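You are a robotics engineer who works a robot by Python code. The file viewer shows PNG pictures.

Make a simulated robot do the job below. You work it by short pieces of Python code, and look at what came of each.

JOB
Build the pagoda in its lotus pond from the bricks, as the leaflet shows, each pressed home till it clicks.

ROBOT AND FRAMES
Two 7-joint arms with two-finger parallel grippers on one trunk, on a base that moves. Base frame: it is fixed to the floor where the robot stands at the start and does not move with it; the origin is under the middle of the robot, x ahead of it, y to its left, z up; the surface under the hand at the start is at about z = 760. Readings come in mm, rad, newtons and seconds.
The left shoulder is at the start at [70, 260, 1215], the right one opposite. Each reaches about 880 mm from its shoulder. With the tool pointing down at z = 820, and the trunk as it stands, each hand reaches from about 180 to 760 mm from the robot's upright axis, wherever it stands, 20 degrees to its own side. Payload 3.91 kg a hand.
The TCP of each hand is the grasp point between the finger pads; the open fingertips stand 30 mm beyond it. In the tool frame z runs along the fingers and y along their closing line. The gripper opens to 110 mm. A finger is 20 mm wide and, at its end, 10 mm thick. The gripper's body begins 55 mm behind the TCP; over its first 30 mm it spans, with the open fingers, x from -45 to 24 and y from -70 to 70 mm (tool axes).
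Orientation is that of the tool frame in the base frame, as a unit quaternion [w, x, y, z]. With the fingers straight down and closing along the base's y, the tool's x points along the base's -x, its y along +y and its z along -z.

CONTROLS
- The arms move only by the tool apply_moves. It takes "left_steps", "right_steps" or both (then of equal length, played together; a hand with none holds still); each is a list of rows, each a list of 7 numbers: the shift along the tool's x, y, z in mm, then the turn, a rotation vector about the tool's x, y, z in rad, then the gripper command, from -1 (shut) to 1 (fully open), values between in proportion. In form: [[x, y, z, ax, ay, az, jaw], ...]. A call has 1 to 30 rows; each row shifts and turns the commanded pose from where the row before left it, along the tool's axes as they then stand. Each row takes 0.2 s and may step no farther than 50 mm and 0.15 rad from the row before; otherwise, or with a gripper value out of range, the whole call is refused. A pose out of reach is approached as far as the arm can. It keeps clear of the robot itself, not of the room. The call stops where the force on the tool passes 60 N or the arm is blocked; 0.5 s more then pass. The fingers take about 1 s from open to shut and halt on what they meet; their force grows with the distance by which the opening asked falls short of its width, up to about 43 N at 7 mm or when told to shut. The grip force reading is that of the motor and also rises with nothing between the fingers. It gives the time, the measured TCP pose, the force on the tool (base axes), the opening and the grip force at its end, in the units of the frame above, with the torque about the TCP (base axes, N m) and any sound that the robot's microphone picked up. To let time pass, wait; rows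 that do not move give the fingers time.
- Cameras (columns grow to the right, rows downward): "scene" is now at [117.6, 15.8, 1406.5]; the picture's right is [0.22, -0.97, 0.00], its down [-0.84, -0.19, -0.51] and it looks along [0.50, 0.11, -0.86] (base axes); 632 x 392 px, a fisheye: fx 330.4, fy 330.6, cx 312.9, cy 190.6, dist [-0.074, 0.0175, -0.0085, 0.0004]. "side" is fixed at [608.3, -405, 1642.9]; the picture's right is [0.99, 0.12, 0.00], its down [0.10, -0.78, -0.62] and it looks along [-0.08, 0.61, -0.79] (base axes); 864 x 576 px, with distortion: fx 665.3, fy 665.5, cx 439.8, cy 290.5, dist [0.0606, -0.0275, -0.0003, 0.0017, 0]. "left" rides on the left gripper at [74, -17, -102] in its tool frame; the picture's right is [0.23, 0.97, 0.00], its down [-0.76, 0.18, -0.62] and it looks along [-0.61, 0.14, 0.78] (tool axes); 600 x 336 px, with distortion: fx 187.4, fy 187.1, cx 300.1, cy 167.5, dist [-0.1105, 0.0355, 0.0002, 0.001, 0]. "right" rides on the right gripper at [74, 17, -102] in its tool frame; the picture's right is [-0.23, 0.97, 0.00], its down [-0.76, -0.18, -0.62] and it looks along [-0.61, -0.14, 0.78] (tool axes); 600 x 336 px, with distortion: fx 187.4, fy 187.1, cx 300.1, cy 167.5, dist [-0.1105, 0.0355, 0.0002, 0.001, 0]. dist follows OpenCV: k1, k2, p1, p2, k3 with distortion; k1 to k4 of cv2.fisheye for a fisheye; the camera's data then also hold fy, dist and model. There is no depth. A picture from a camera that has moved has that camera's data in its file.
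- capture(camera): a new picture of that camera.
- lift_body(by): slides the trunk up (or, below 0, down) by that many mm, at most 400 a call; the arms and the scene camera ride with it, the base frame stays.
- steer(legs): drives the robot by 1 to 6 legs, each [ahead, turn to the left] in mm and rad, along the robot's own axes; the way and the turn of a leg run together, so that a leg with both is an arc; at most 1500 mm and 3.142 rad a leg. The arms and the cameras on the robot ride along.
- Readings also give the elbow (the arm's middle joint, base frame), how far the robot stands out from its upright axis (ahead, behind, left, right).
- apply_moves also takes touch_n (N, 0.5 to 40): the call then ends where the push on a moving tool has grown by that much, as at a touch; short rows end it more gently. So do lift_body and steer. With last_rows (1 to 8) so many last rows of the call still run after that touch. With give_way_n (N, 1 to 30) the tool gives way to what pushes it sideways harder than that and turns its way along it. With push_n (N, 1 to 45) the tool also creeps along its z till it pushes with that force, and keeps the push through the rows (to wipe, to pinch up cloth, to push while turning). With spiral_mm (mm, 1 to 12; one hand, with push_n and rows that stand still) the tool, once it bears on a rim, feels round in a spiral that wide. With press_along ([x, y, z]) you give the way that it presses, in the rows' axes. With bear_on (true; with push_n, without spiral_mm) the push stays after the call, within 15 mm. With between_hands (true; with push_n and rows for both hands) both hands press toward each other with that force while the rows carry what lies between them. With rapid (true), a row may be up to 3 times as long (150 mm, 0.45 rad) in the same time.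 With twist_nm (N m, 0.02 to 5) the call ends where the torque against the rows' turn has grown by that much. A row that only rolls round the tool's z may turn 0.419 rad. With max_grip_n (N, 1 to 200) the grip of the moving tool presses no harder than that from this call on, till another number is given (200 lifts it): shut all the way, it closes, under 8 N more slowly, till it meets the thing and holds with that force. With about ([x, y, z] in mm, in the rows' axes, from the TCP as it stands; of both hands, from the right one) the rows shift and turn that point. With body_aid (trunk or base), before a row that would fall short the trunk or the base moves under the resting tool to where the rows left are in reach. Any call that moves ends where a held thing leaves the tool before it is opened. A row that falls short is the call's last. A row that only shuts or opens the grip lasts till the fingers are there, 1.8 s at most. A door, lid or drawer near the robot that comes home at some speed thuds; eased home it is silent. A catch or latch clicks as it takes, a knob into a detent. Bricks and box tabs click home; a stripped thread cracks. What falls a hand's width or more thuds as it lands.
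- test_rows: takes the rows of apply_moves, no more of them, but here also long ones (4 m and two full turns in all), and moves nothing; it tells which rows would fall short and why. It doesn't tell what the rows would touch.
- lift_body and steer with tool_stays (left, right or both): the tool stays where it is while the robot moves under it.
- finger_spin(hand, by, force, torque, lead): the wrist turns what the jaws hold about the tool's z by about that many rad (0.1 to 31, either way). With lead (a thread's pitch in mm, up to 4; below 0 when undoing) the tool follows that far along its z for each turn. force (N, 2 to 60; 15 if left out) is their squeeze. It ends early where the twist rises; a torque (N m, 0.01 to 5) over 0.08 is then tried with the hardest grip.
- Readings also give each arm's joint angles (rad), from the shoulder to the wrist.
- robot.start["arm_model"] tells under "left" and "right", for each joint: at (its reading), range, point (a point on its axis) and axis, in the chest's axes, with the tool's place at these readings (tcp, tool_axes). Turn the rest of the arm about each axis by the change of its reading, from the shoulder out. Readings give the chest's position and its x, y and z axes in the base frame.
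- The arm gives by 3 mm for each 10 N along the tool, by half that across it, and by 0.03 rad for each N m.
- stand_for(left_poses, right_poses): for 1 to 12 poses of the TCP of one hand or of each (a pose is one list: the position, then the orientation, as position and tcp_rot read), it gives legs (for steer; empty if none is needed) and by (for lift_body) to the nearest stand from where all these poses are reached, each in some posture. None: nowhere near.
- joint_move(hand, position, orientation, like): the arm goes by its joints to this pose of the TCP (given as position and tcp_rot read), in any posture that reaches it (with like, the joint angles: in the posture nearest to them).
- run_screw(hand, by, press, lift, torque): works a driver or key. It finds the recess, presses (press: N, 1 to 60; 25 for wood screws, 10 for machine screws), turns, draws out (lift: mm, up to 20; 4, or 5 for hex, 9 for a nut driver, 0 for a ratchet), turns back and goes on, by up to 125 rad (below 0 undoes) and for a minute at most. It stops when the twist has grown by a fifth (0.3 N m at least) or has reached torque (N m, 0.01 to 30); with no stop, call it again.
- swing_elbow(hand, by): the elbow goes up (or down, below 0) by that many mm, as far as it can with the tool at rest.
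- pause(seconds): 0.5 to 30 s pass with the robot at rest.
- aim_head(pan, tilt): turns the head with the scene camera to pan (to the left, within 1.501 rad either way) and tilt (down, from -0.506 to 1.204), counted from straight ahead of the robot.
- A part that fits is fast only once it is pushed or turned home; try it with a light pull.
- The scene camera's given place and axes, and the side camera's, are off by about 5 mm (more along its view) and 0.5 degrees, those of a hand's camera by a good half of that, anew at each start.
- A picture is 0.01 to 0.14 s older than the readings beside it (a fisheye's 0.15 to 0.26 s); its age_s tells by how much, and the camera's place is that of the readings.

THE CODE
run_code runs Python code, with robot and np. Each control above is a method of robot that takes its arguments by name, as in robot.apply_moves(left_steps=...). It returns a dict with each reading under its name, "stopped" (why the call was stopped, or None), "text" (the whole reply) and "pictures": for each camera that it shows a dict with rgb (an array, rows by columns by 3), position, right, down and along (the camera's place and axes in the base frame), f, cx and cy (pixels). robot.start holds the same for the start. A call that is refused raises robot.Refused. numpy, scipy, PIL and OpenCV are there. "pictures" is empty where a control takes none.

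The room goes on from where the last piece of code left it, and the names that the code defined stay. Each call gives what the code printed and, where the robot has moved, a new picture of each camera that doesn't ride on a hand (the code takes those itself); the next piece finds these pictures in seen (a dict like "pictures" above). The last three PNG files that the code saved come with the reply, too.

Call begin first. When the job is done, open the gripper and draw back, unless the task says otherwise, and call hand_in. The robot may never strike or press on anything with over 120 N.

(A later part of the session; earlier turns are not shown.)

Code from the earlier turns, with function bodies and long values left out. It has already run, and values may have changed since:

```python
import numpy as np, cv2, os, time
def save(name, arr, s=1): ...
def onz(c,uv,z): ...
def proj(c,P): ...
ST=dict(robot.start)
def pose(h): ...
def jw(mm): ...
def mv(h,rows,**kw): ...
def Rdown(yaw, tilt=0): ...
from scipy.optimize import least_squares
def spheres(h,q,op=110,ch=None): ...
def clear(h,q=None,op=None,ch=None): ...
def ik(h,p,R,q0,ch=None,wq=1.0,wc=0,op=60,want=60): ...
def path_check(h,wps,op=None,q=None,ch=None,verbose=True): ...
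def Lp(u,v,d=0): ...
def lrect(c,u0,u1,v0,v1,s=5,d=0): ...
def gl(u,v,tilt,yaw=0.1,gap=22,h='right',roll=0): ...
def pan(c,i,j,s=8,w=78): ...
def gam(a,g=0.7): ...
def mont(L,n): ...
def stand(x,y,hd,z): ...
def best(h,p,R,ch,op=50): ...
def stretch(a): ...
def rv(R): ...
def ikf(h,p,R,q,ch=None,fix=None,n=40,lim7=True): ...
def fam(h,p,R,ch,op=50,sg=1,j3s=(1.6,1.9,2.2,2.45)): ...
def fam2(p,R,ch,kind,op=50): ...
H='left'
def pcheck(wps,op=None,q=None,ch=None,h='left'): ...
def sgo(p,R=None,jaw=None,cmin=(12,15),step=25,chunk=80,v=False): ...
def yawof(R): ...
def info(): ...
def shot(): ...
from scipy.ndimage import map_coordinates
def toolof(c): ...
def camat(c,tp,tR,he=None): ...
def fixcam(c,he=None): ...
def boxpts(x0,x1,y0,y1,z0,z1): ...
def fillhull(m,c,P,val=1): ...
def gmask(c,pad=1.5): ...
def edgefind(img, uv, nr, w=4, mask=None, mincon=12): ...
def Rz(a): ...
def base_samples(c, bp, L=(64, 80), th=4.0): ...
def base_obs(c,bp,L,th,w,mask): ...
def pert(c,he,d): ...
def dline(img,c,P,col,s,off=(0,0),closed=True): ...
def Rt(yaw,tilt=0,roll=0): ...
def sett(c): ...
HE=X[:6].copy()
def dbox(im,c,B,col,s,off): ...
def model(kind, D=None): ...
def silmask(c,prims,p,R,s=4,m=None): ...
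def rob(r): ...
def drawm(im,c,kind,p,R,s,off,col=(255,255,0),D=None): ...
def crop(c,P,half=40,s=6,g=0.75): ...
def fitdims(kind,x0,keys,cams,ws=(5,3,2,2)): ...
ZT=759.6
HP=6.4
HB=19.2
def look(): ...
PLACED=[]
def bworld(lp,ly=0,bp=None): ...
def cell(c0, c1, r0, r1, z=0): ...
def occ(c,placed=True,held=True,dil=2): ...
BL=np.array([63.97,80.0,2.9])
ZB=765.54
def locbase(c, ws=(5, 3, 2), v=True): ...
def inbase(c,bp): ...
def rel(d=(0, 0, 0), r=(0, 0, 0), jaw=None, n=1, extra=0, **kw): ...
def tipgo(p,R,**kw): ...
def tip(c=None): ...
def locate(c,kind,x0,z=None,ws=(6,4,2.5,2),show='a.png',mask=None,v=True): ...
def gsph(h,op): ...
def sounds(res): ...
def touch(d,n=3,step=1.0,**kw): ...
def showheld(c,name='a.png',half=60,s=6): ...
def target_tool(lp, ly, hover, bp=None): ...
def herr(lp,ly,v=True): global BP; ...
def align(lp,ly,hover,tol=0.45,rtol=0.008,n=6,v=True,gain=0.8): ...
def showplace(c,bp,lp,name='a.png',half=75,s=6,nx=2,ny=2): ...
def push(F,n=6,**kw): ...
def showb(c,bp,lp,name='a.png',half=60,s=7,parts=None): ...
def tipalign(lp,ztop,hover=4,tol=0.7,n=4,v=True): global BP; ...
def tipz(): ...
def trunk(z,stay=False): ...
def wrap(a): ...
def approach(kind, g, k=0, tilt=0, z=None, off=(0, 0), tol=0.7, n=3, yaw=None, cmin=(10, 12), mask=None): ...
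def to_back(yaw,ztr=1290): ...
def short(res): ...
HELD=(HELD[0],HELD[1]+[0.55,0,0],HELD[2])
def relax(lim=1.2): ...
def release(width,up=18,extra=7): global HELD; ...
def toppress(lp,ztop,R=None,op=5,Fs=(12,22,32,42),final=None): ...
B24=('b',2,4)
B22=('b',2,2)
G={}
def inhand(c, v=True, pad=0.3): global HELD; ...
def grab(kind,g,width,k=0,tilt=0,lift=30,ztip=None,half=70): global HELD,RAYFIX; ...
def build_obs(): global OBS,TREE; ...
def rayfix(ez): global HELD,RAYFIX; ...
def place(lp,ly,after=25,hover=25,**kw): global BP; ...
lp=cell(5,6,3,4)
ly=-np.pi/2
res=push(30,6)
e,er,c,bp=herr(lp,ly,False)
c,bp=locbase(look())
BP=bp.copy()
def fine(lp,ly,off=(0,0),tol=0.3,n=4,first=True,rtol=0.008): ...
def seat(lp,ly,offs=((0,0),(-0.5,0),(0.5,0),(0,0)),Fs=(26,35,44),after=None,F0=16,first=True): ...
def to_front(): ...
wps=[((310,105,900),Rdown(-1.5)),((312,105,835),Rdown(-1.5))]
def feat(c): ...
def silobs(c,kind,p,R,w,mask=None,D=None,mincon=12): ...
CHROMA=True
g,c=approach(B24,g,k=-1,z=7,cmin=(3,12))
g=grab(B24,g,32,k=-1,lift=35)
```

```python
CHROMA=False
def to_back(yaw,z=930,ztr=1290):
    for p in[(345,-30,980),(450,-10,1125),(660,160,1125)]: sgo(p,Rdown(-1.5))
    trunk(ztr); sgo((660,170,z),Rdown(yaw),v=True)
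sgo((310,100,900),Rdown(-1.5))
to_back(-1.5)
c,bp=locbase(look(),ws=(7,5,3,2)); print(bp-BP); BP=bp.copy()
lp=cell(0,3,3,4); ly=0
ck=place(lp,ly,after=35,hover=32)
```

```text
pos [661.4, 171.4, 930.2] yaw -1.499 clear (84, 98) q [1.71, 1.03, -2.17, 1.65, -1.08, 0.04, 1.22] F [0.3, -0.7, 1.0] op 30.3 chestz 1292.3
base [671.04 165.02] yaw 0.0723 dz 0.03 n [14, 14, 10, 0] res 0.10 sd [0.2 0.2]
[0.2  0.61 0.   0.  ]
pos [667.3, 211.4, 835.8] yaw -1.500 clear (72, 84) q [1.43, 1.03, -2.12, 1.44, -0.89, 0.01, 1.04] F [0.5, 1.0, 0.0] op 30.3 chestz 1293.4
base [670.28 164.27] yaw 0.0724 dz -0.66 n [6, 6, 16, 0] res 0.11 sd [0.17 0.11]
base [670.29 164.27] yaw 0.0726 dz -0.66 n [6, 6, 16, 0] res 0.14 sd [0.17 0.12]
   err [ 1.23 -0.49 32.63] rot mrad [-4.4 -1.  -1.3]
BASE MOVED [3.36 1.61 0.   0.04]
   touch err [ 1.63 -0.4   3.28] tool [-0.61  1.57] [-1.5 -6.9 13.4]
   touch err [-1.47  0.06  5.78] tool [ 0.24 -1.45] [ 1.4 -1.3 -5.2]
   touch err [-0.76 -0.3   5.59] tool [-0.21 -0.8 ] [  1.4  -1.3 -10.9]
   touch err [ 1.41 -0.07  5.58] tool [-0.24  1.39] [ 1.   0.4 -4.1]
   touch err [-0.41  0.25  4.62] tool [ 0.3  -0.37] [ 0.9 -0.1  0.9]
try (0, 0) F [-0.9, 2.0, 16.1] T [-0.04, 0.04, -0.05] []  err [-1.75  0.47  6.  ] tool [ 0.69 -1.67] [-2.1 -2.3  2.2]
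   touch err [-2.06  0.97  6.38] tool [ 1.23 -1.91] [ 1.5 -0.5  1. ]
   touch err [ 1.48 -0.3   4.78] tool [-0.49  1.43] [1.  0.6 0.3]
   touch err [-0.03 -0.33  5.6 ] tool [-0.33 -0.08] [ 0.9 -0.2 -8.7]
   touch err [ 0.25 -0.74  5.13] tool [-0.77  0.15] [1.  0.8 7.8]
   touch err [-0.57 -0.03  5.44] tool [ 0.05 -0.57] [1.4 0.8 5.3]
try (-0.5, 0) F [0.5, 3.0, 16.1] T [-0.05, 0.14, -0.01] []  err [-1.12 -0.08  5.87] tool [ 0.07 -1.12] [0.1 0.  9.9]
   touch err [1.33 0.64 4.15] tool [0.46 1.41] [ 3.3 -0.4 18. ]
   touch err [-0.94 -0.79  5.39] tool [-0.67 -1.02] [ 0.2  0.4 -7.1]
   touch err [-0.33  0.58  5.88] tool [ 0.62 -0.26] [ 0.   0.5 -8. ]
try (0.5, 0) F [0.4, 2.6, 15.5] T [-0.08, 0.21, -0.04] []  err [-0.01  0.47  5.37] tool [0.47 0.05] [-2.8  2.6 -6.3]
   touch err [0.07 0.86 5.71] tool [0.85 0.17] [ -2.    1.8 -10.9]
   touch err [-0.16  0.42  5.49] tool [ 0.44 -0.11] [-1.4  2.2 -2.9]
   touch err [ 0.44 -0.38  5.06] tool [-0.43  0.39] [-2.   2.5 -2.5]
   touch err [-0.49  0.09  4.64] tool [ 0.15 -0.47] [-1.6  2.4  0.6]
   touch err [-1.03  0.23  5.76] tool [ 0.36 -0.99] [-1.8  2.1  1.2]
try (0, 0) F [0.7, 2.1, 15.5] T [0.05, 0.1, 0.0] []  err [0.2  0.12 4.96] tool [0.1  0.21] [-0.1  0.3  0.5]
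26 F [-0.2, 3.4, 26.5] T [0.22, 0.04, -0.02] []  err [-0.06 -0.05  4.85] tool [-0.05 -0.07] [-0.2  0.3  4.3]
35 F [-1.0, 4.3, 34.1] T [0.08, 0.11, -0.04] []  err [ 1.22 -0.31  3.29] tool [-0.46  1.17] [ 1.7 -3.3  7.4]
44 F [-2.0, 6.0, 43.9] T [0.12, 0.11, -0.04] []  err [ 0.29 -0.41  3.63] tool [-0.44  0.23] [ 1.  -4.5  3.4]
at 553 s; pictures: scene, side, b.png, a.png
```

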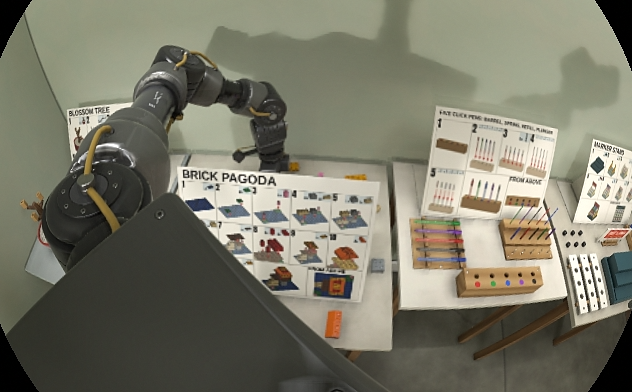

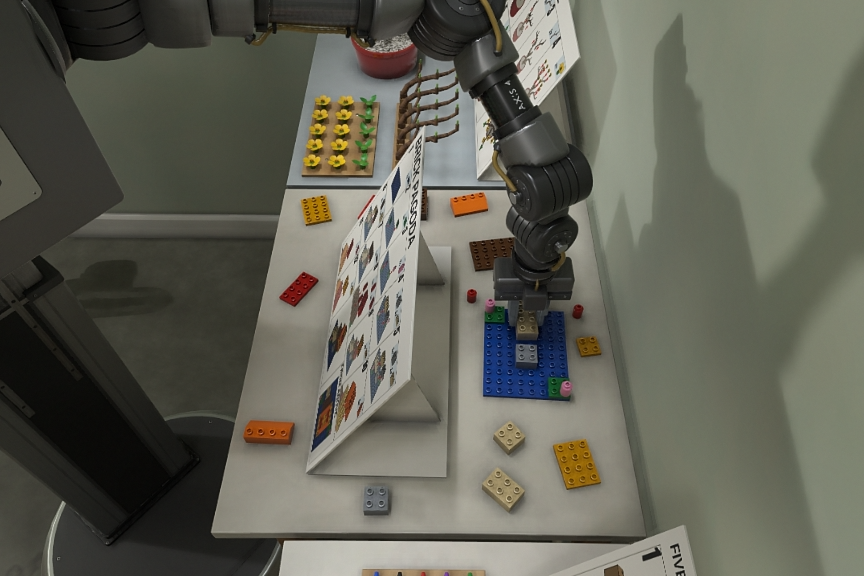

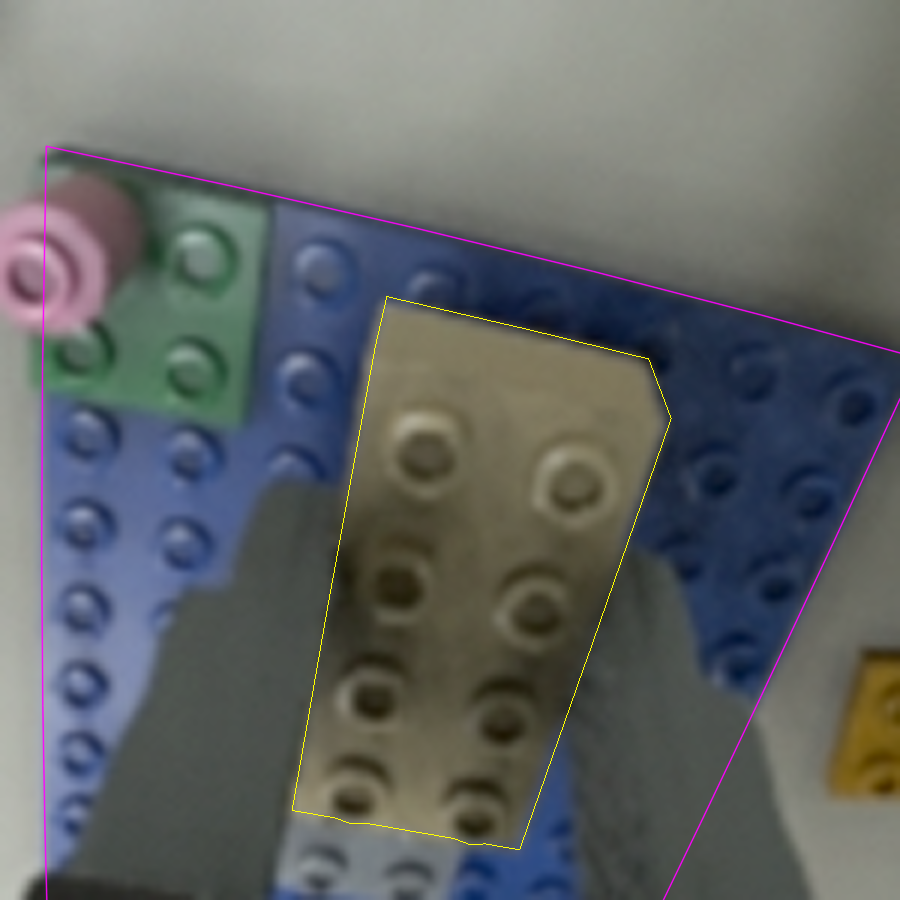

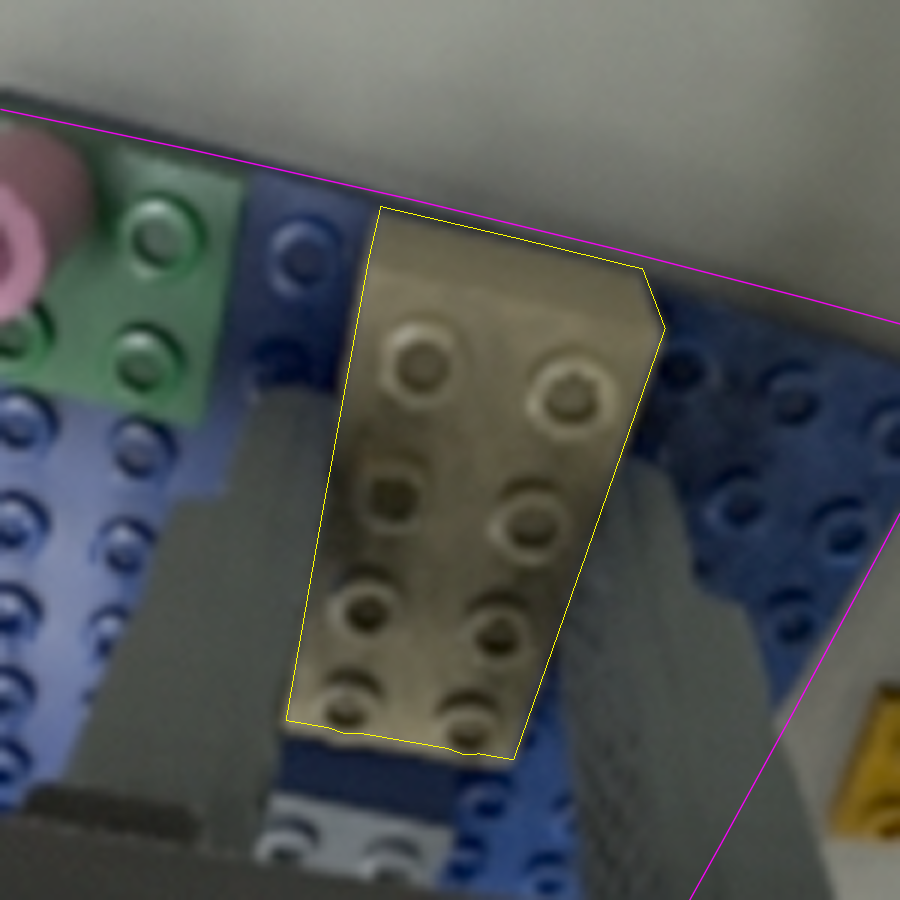

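```python
print(relax()); rel((0,0,5),n=2,extra=1)
c=look(); c2,bp=locbase(c)
m=occ(c2); im=cv2.resize(gam(c['rgb'])[0:230,130:470],None,fx=4,fy=4,interpolation=cv2.INTER_CUBIC)
cn,_=cv2.findContours(cv2.resize(m[0:230,130:470],None,fx=4,fy=4,interpolation=cv2.INTER_NEAREST),cv2.RETR_LIST,cv2.CHAIN_APPROX_NONE); cv2.drawContours(im,cn,-1,(255,255,0),1)
S,uv,nr=base_obs(c2,bp,BL[:2],BL[2],2,m)
for u in uv: cv2.circle(im,tuple(int(round(x)) for x in (u-[130,0]+.5)*4-.5),2,(255,0,0),-1)
save('a.png',im); info()
```

```text
[-0.12  0.06  1.07]
base [672.25 165.7 ] yaw 0.1287 dz -0.06 n [6, 8, 7, 0] res 0.44 sd [0.22 0.16]
pos [667.0, 213.1, 810.3] yaw -1.439 clear (72, 82) q [1.32, 1.02, -2.02, 1.36, -0.89, 0.0, 1.06] F [0.0, -0.9, 0.9] op 30.3 chestz 1292.7
at 558 s; pictures: scene, side, a.png
```

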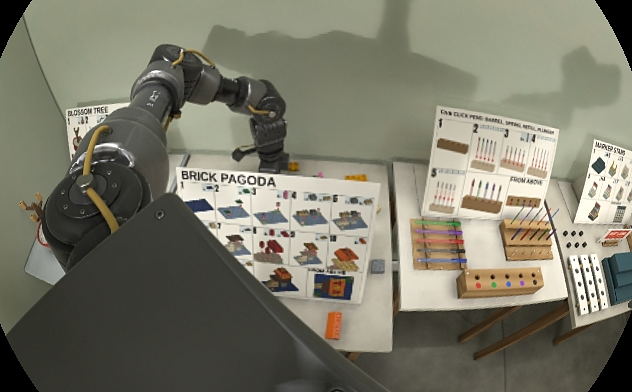

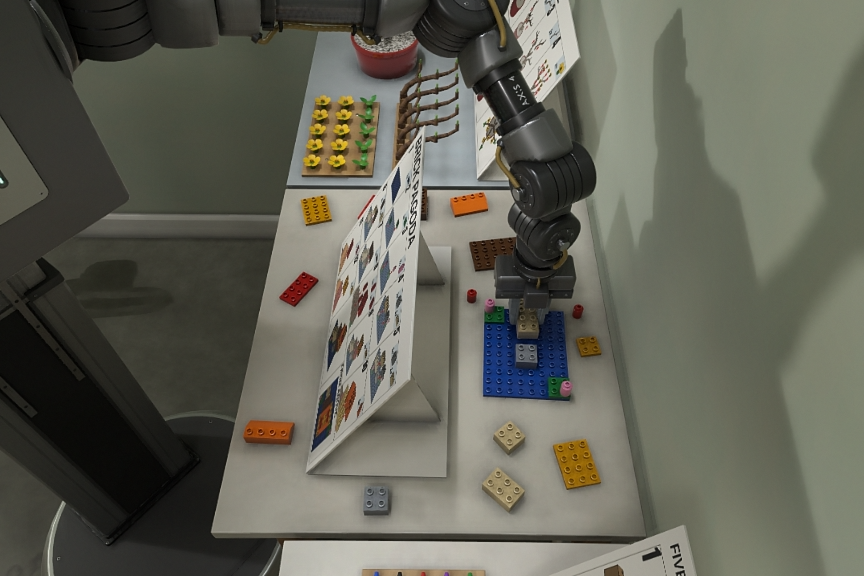

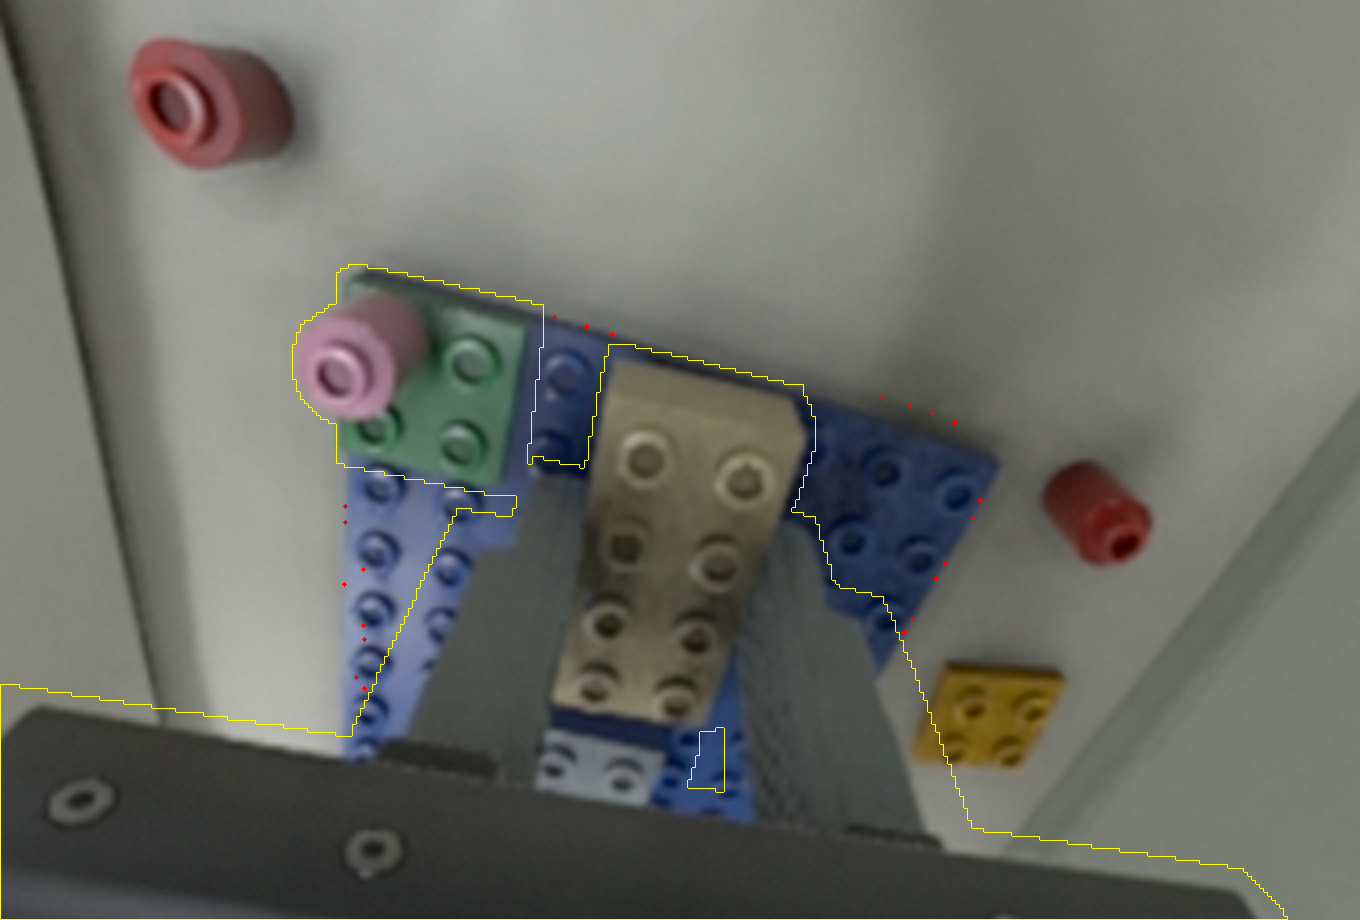

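```python
def base_samples(c,bp,L=(64,80),th=4.):
    S=[];T=[];cl=Rz(bp[3]).T@(c['position']-bp[:3])
    for ax,sg in[(0,1),(0,-1),(1,1),(1,-1)]:
        vis=cl[ax]*sg>L[ax]; o=1-ax
        for s in np.arange(-L[o]+4,L[o]-3,2.5):
            p=np.zeros(3);p[ax]=sg;p[o]=s/L[o];p[2]=-1 if vis else 0
            if not vis:
                # drop places where a stud's top comes near the outline
                q=p*[L[0],L[1],0]; r=cl-q; q2=q+r*4.3/r[2]; st=np.round((q2[:2]-8)/16)*16+8; st=np.clip(st,[-56,-72],[56,72])
                if np.linalg.norm(q2[:2]-st)<4.8+0.6: continue
            t=np.zeros(3);t[o]=1; S.append(p);T.append(t)
    return np.array(S),np.array(T)
def blue(c):
    a=cv2.GaussianBlur(c['rgb'].astype(float),(0,0),0.6); f=np.clip(((a[...,2]-a[...,0])/(a.sum(2)+20)-0.01)/0.09,0,1)*100
    return np.dstack([f,f,f])
def base_obs(c,bp,L,th,w,mask,img=None):
    S,T=base_samples(c,bp,L,th); R=Rz(bp[3]); P=bp[:3]+(S*[L[0],L[1],th])@R.T
    uv=proj(c,P); d=proj(c,P+T@R.T)-uv; d/=np.linalg.norm(d,axis=1,keepdims=True)+1e-9; nr=np.c_[-d[:,1],d[:,0]]
    out=S.copy(); out[:,2]=0; out[T>0]=0
    nr*=np.sign(((proj(c,P+out@R.T)-uv)*nr).sum(1))[:,None]
    off,ok=edgefind(c['rgb'] if img is None else img,uv,nr,w,mask,12 if img is None else 60)
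    return S[ok],(uv+nr*off[:,None])[ok],nr[ok]
def locbase(c,ws=(7,4),v=True):
    x=np.r_[BP[0],BP[1],BP[3],0,0,0]; m=occ(c,dil=1); bl=blue(c)
    def cc(x): return pert(c,HE,np.r_[0,0,x[3],x[4],x[5],0])
    for w,img in[(w,bl) for w in ws]+[(2,None),(1.5,None)]:
        S,uv,nr=base_obs(cc(x),np.r_[x[0],x[1],ZB,x[2]],BL[:2],BL[2],w,m,img)
        def f(y):
            P=np.r_[y[0],y[1],ZB]+(S*BL)@Rz(y[2]).T
            return np.r_[rob((((proj(cc(y),P)-uv)*nr).sum(1)-(0.1 if img is None else -0.5))/0.3)*0.7,(y[3]+0.4)/0.6,y[4:]/0.001,(y[:2]-BP[:2])/5,(y[2]-BP[3])/0.05]
        s=least_squares(f,x,x_scale=[1,1,.01,1,.01,.01]); x=s.x
    sd=np.sqrt(np.diag(np.linalg.inv(s.jac.T@s.jac))); rs=np.median(np.abs(s.fun[:-6]))*.3/0.7
    sides=[int(((S[:,a]==g)).sum()) for a,g in[(0,1),(0,-1),(1,1),(1,-1)]]
    if v or rs>0.22: print('base',x[:2].round(2),'yaw %.4f dz %.2f'%(x[2],x[3]),'n',sides,'res %.2f'%rs,'sd',sd[:2].round(2))
    if rs>0.33 or sd[:2].max()>0.7: raise RuntimeError('poor base fit')
    global LASTOBS; LASTOBS=(uv,m)
    return cc(x),np.r_[x[0],x[1],ZB,x[2]]
def showobs(c,name='a.png'):
    uv,m=LASTOBS; im=cv2.resize(gam(c['rgb'])[0:230,100:500],None,fx=3.5,fy=3.5,interpolation=cv2.INTER_CUBIC)
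    for u in uv: cv2.circle(im,tuple(int(round(x)) for x in (u-[100,0]+.5)*3.5-.5),2,(255,0,0),-1)
    save(name,im)
c2,bp=locbase(c,ws=(9,6,4)); showobs(c2); BP=bp.copy(); c2,bp=locbase(c)
```

```text
base [670.15 164.26] yaw 0.0826 dz -0.23 n [17, 25, 25, 0] res 0.19 sd [0.13 0.11]
base [670.14 164.26] yaw 0.0823 dz -0.22 n [17, 25, 25, 0] res 0.19 sd [0.13 0.11]
at 558 s; pictures: a.png
```

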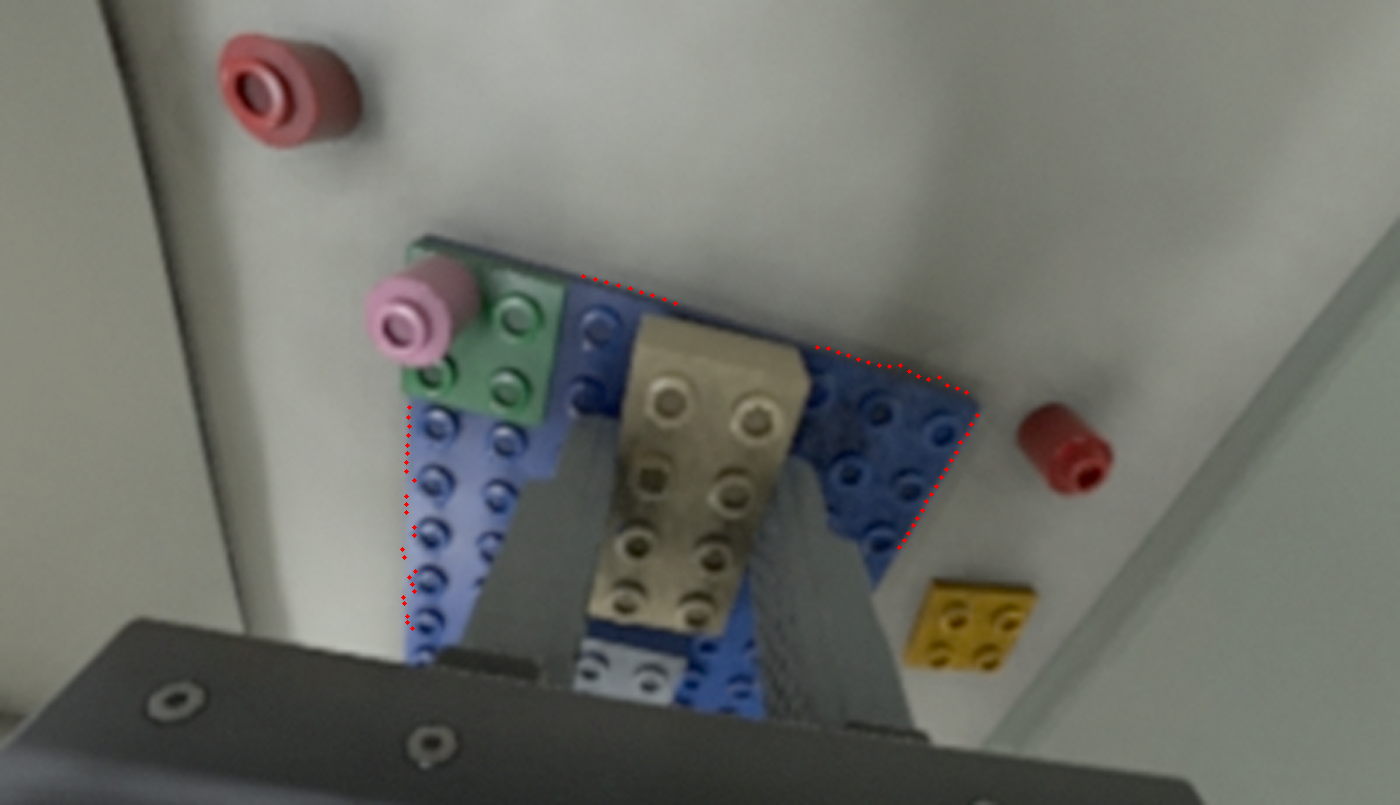

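```python
def base_samples(c,bp,L=(64,80),th=4.):
    S=[];T=[];cl=Rz(bp[3]).T@(c['position']-bp[:3])
    for ax,sg in[(0,1),(0,-1),(1,1),(1,-1)]:
        vis=cl[ax]*sg>L[ax]; o=1-ax
        for s in np.arange(-L[o]+4,L[o]-3,2.0):
            p=np.zeros(3);p[ax]=sg;p[o]=s/L[o];p[2]=-1 if vis else 0
            if not vis:
                q=p*[L[0],L[1],0]; r=cl-q; q2=q+r*3.5/r[2]; st=np.round((q2[:2]-8)/16)*16+8; st=np.clip(st,[-56,-72],[56,72])
                if abs((q2[:2]-st)[o])<4.9: continue
            t=np.zeros(3);t[o]=1; S.append(p);T.append(t)
    return np.array(S),np.array(T)
c2,bp=locbase(c)
rel((0,0,35),n=4)
p=pose(H)[0]
sgo(p,Rdown(-3.0)); sgo(p,Rdown(-4.63),v=True)
ly=-np.pi
p,R=target_tool(lp,ly,12); sgo(p,R,v=True)
e,er,c,bp=align(lp,ly,7.5,tol=0.7,n=3); showobs(c,'b.png'); showplace(c,bp,lp);
```

```text
base [669.93 164.34] yaw 0.0805 dz -0.50 n [7, 13, 30, 0] res 0.15 sd [0.14 0.11]
pos [668.7, 213.3, 846.3] yaw 1.657 clear (70, 84) q [1.52, 1.03, -2.22, 1.47, -0.88, 0.04, -2.05] F [-0.3, -0.2, 0.0] op 30.3 chestz 1292.0
pos [666.1, 212.2, 813.8] yaw 1.654 clear (74, 87) q [1.43, 1.0, -2.22, 1.41, -0.8, 0.04, -2.06] F [0.2, 0.8, -0.7] op 30.3 chestz 1292.0
base [670.28 164.28] yaw 0.0748 dz -0.42 n [19, 19, 0, 0] res 0.06 sd [0.39 4.98]
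Traceback (most recent call last):
  File "code69", line 19, in <module>
    e,er,c,bp=align(lp,ly,7.5,tol=0.7,n=3); showobs(c,'b.png'); showplace(c,bp,lp);
              ~~~~~^^^^^^^^^^^^^^^^^^^^^^^
  File "code35", line 17, in align
    e,er,c,bp=herr(lp,ly,v); d=-(e-[0,0,hover])
              ~~~~^^^^^^^^^
  File "code35", line 8, in herr
    c,bp=locbase(look(),v=v)
         ~~~~~~~^^^^^^^^^^^^
  File "code68", line 36, in locbase
    if rs>0.33 or sd[:2].max()>0.7: raise RuntimeError('poor base fit')
                                    ^^^^^^^^^^^^^^^^^^^^^^^^^^^^^^^^^^^
RuntimeError: poor base fit
at 568 s; pictures: scene, side
```

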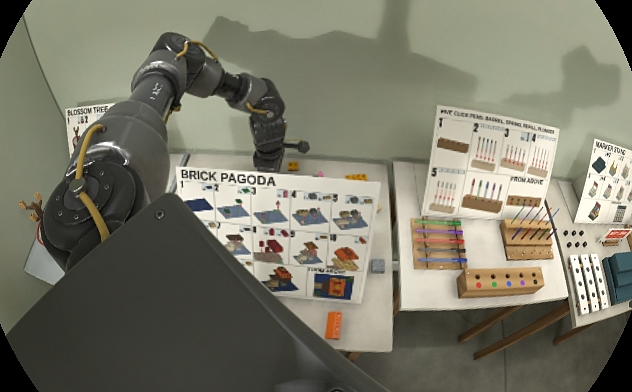

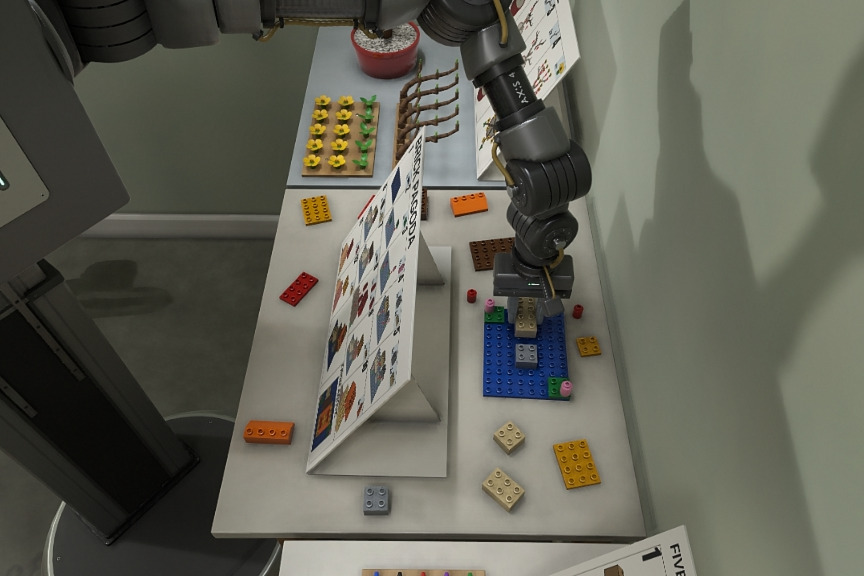

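```python
COL=dict(greenA='g',greenB='g',pinkA='p',pinkB='p',greyA='e',greyB='e',tan24='t',tan23='t',tan22='t',brown24='n',brownplate='n',redrA='r',redrB='r',red24='r',yelA='y',yelB='y',slopeA='o',slopeB='o',redplate='r',yel22='y')
_MC={}
def modelc(k):
    if k not in _MC: _MC[k]=model(k)
    return _MC[k]
def placed_obs(c,bp,w,mask):
    s=4; Hh,W=c['rgb'].shape[:2]; ids=np.zeros((Hh*s,W*s),np.uint8)
    order=sorted(range(len(PLACED)),key=lambda i:(round(PLACED[i][2][2]+(HP if PLACED[i][1][0]=='p' else HB)),-np.linalg.norm(bworld(PLACED[i][2],0,bp)[0][:2]-c['position'][:2])))
    ms={}
    for r_,i in enumerate(order):
        n,k,lp_,ly_=PLACED[i]; ms[i]=silmask(c,modelc(k)[0],*bworld(lp_,ly_,bp)); ids[ms[i]>0]=r_+1
    cols=np.array(['-']+[COL[PLACED[i][0]] for i in order]); out=[]
    for r_,i in enumerate(order):
        n,k,lp_,ly_=PLACED[i]; _,E,T=modelc(k); p,R=bworld(lp_,ly_,bp); P=p+E@R.T
        uv=proj(c,P); d=proj(c,P+T@R.T)-uv; ln=np.linalg.norm(d,axis=1); d/=ln[:,None]+1e-9; nr=np.c_[-d[:,1],d[:,0]]
        def at(m,q): q=(q+0.5)*4-0.5; return map_coordinates(m,[q[:,1],q[:,0]],order=0)
        a=at(ms[i],uv+nr*.55)>0;b=at(ms[i],uv-nr*.55)>0; nr[a]*=-1
        o1=at(ids,uv+nr*0.8);o2=at(ids,uv+nr*3)
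        kk=(a!=b)&(ln>0.3)&(at(ids,uv-nr*.8)==r_+1)&(at(ids,uv-nr*3)==r_+1)&(o1<r_+1)&(o1==o2)&(cols[o1]!=COL[n])&(at(ms[i],uv+nr+d)==0)&(at(ms[i],uv+nr-d)==0)
        kk&=(E[:,2]>0.5)&(E[:,2]<(HP if k[0]=='p' else HB)+0.5)
        if k[0]=='r': kk&=np.arange(len(E))%2==0
        idx=np.where(kk)[0]
        if not len(idx): continue
        off,ok=edgefind(c['rgb'],uv[idx],nr[idx],w,mask,22)
        out.append((np.array(lp_)+E[idx[ok]]@Rz(ly_).T,(uv[idx]+nr[idx]*off[:,None])[ok],nr[idx][ok]))
    if not out: return np.zeros((0,3)),np.zeros((0,2)),np.zeros((0,2))
    return [np.vstack(x) for x in zip(*out)]
def locbase(c,ws=(6,4),v=True):
    x=np.r_[BP[0],BP[1],BP[3],0,0,0]; m=occ(c,dil=1); mh=occ(c,placed=False,dil=1); bl=blue(c)
    def cc(x): return pert(c,HE,np.r_[0,0,x[3],x[4],x[5],0])
    for w,img in[(w,bl) for w in ws]+[(2,None),(1.5,None)]:
        bp=np.r_[x[0],x[1],ZB,x[2]]
        S,uv,nr=base_obs(cc(x),bp,BL[:2],BL[2],w,m,img); Q,uq,nq=placed_obs(cc(x),bp,min(w,3),mh)
        PP=np.vstack([S*BL,Q]); U=np.vstack([uv,uq]); N=np.vstack([nr,nq])
        bias=np.r_[np.full(len(S),0.1 if img is None else -0.5),np.full(len(Q),0.1)]; wt=np.r_[np.full(len(S),0.7),np.full(len(Q),0.55 if img is None else 0.3)]
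        def f(y):
            P=np.r_[y[0],y[1],ZB]+PP@Rz(y[2]).T
            return np.r_[rob((((proj(cc(y),P)-U)*N).sum(1)-bias)/0.3)*wt,(y[3]+0.4)/0.6,y[4:]/0.001,(y[:2]-BP[:2])/5,(y[2]-BP[3])/0.05]
        s=least_squares(f,x,x_scale=[1,1,.01,1,.01,.01]); x=s.x
    sd=np.sqrt(np.diag(np.linalg.inv(s.jac.T@s.jac))); rr=np.abs(s.fun[:-6])*.3/wt; rs=np.median(rr)
    sides=[int(((S[:,a]==g)).sum()) for a,g in[(0,1),(0,-1),(1,1),(1,-1)]]
    if v or rs>0.25: print('base',x[:2].round(2),'yaw %.4f dz %.2f'%(x[2],x[3]),'n',sides,len(Q),'res %.2f %.2f'%(np.median(rr[:len(S)]),np.median(rr[len(S):])),'sd',sd[:2].round(2))
    global LASTOBS; LASTOBS=(U,m)
    if rs>0.36 or sd[:2].max()>0.7: raise RuntimeError('poor base fit')
    return cc(x),np.r_[x[0],x[1],ZB,x[2]]
e,er,c,bp=herr(lp,ly); showobs(c,'b.png')
```

```text
base [670.44 163.36] yaw 0.0760 dz -0.49 n [19, 19, 0, 0] 42 res 0.08 0.25 sd [0.08 0.1 ]
   err [-0.81  0.6  11.46] rot mrad [-4.6  0.   6.4]
at 568 s; pictures: b.png
```

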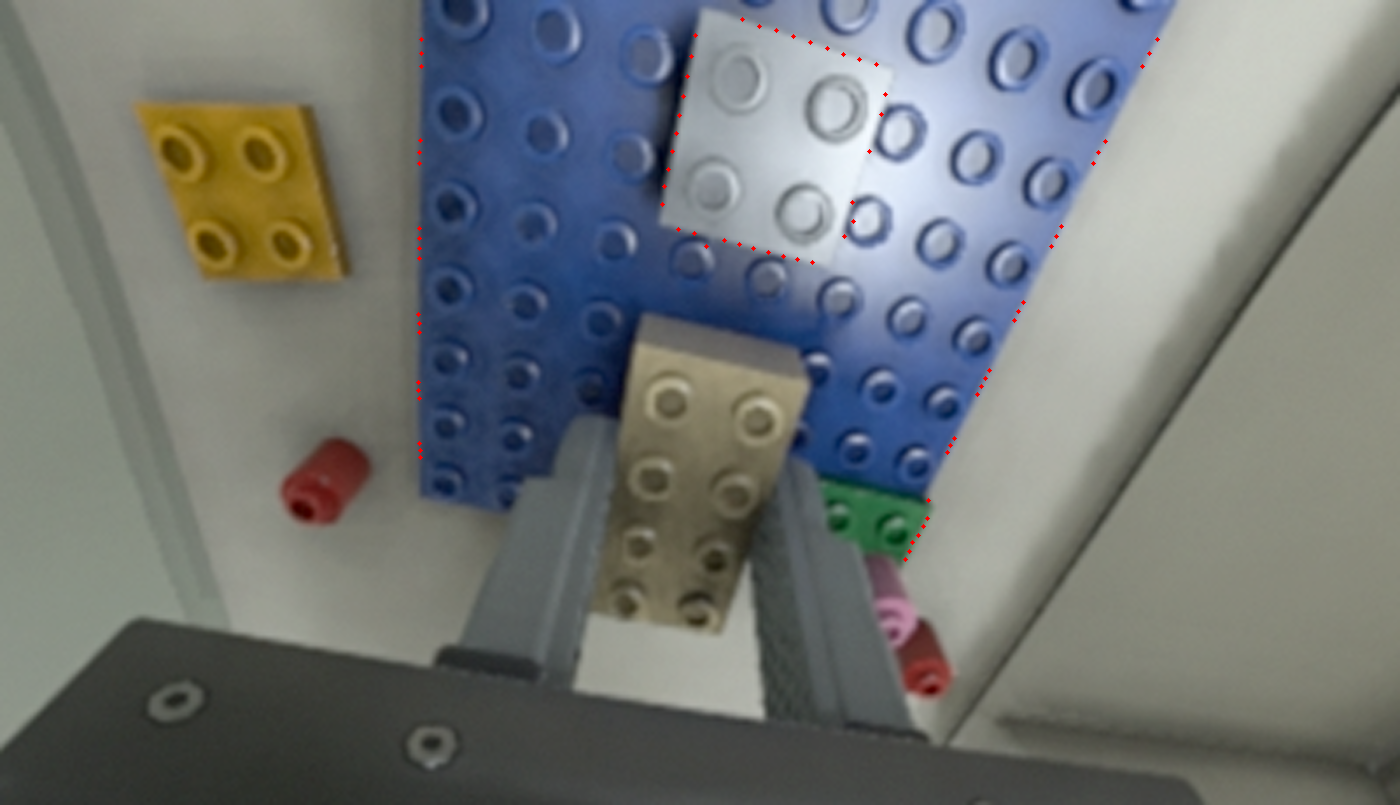

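```python
print(HELD[1]); inhand(c); showheld(c,'b.png',70,6); HELD=(HELD[0],HELD[1]+[0,0.15,0],HELD[2])
e,er,c,bp=align(lp,ly,7.5,tol=0.7,n=3)
ck=seat(lp,ly,after=35,offs=((0,0),(-0.5,0),(0.5,0)))
```

```text
[ 0.1   0.27 36.33]
in hand refit [-0.52 -0.05 -0.  ] n 49 near 10 0.06 far 16 -0.33
base [670.45 163.35] yaw 0.0760 dz -0.49 n [19, 19, 0, 0] 42 res 0.06 0.25 sd [0.08 0.1 ]
   err [-0.75  1.24 11.46] rot mrad [-4.6  0.   6.4]
base [670.11 163.21] yaw 0.0744 dz -0.12 n [19, 19, 0, 0] 45 res 0.05 0.24 sd [0.08 0.09]
   err [0.42 0.17 8.7 ] rot mrad [-3.7 -0.1 -1.9]
   touch err [-0.12  0.19  3.03] tool [-0.19  0.11] [-3.4 -0.1 -0.9]
try (0, 0) F [0.2, 1.1, 15.1] T [0.06, -0.01, -0.01] []  err [-0.1   0.19  2.55] tool [-0.2   0.09] [-1.  -3.9 -0.9]
26 F [-1.4, 2.9, 25.5] T [0.13, 0.12, -0.02] ['heard: click']  err [-0.05  0.19 -0.42] tool [-0.19  0.03] [-2.  -3.7 -1.3]
after F [-1.6, 5.0, 37.4] T [-0.08, 0.14, -0.08] []  err [ 0.    0.17 -0.58] tool [-0.17 -0.01]
at 577 s; pictures: scene, side, b.png, a.png
```

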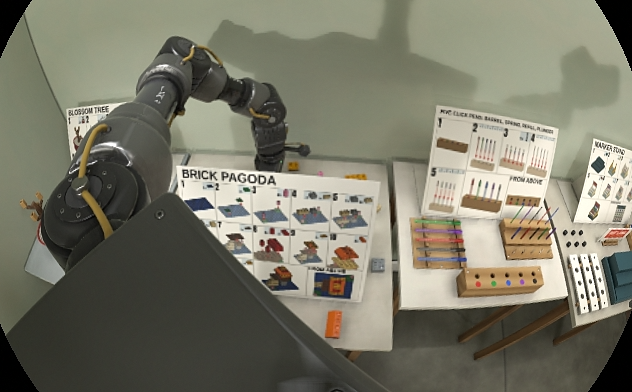

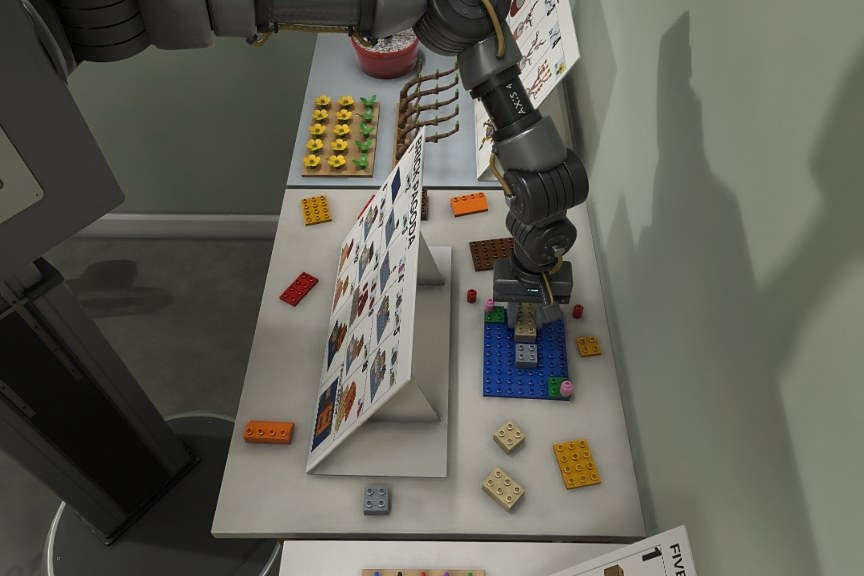

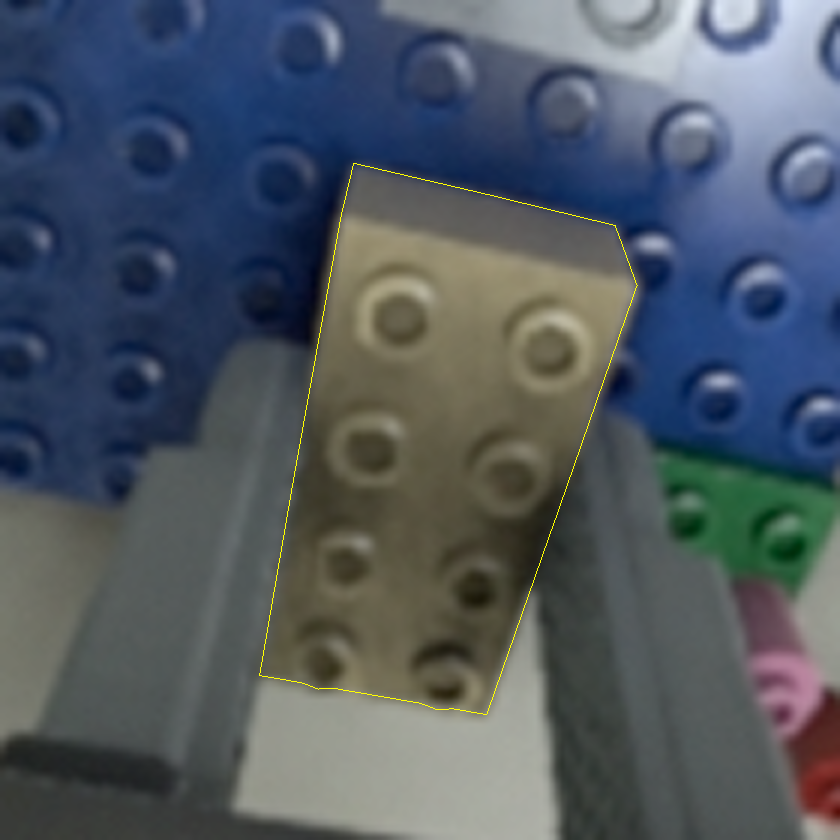

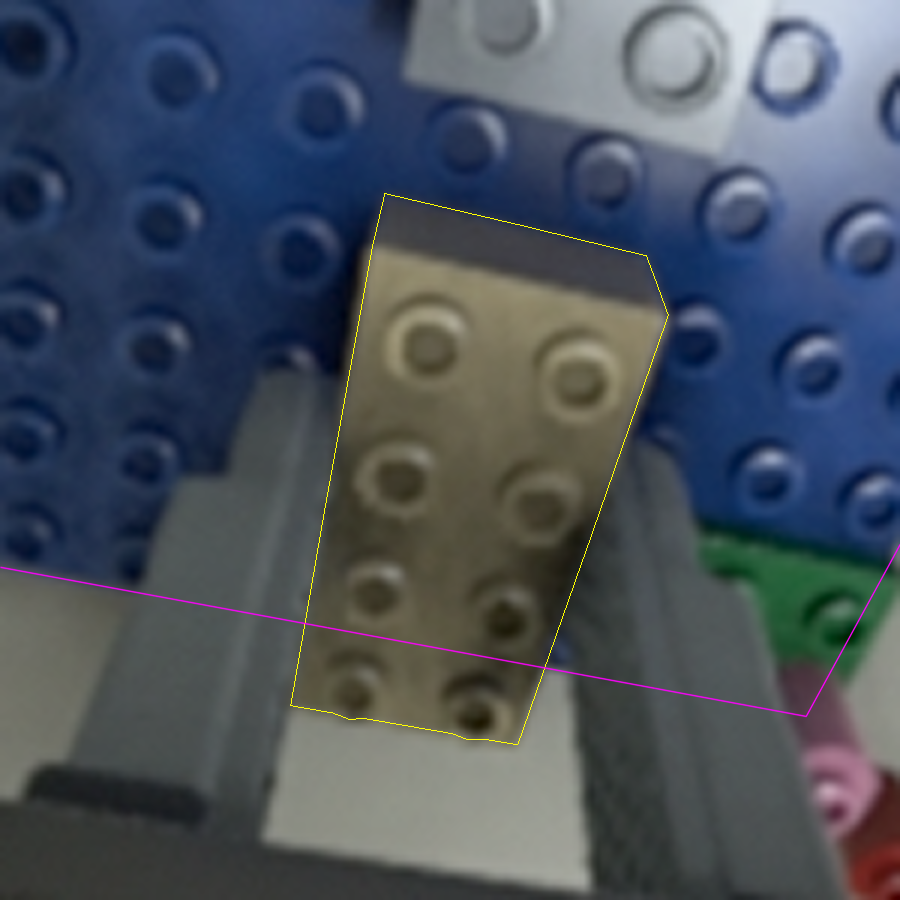

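```python
release(32,up=30); PLACED.append(('tan24',B24,lp,0))
c,bp=locbase(look()); BP=bp.copy(); showb(c,bp,lp,'b.png',70,6)
sgo((670,150,880),Rdown(-4.6),jaw=jw(46)); sgo((660,0,900),Rdown(-3.6),v=True)
c=look(); save('c.png',c['rgb'],2)
G['greyA']=locate(c,B22,(486,-97,0.1))
for z in(1290,1400):
  for yaw,t in[(-3.04,0.3),(-3.04,0.45),(-4.61,0.25),(-4.61,0.35)]:
    R=Rdown(yaw,t); p=np.r_[G['greyA'][:2],ZT+9]-30*R[:,2]; ch=stand(0,0,-0.547,z)
    f=fam2(p,R,ch,'out',op=46); print(z,yaw,t,[x[0] for x in f],clear(H,f[-1][1],46,ch) if f else None,f[-1][1] if f else None)
```

```text
release [-0.14  0.2   0.74] F [0.7, 0.2, -0.8] T [-0.02, 0.0, 0.02] [] 
up F [0.3, -0.6, 0.2] T [0.03, -0.01, 0.0] [] 
base [670.07 164.19] yaw 0.0752 dz -0.24 n [19, 19, 0, 0] 97 res 0.09 0.27 sd [0.09 0.1 ]
pos [659.5, -0.9, 901.9] yaw 2.682 clear (73, 98) q [1.48, 0.66, -1.88, 1.4, -1.2, -0.0, -0.73] F [1.0, 1.2, 0.2] op 46.1 chestz 1290.8
part [485.762, -98.632, 0.109] n 26 res 0.13
1290 -3.04 0.3 [-11, -16, -21, -25] (15, -25) [1.49, 0.27, -2.45, 1.46, -0.57, 0.29, 0.33]
1290 -3.04 0.45 [14, 7, -2, -9] (34, -7) [1.46, 0.27, -2.45, 1.33, -0.54, 0.51, 0.26]
1290 -4.61 0.25 [24, 36, 36] (21, 35) [1.49, 0.03, -2.45, 1.43, -0.9, 0.16, -1.06]
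1290 -4.61 0.35 [53, 56] (9, 57) [1.46, -0.04, -2.45, 1.3, -1.01, 0.26, -1.11]
1400 -3.04 0.3 [-11, -15, -21, -26] (14, -24) [1.22, 0.17, -2.45, 1.07, -0.53, 0.36, 0.19]
1400 -3.04 0.45 [7, 7, -3, -14] (34, -15) [1.16, 0.15, -2.45, 0.87, -0.53, 0.63, 0.11]
1400 -4.61 0.25 [24, 36, 36, 36] (20, 35) [1.19, -0.04, -2.45, 0.99, -0.89, 0.16, -1.27]
1400 -4.61 0.35 [46, 56, 56, 56] (9, 56) [1.13, -0.13, -2.45, 0.76, -1.03, 0.26, -1.38]
at 589 s; pictures: scene, side, b.png, c.png, a.png
```

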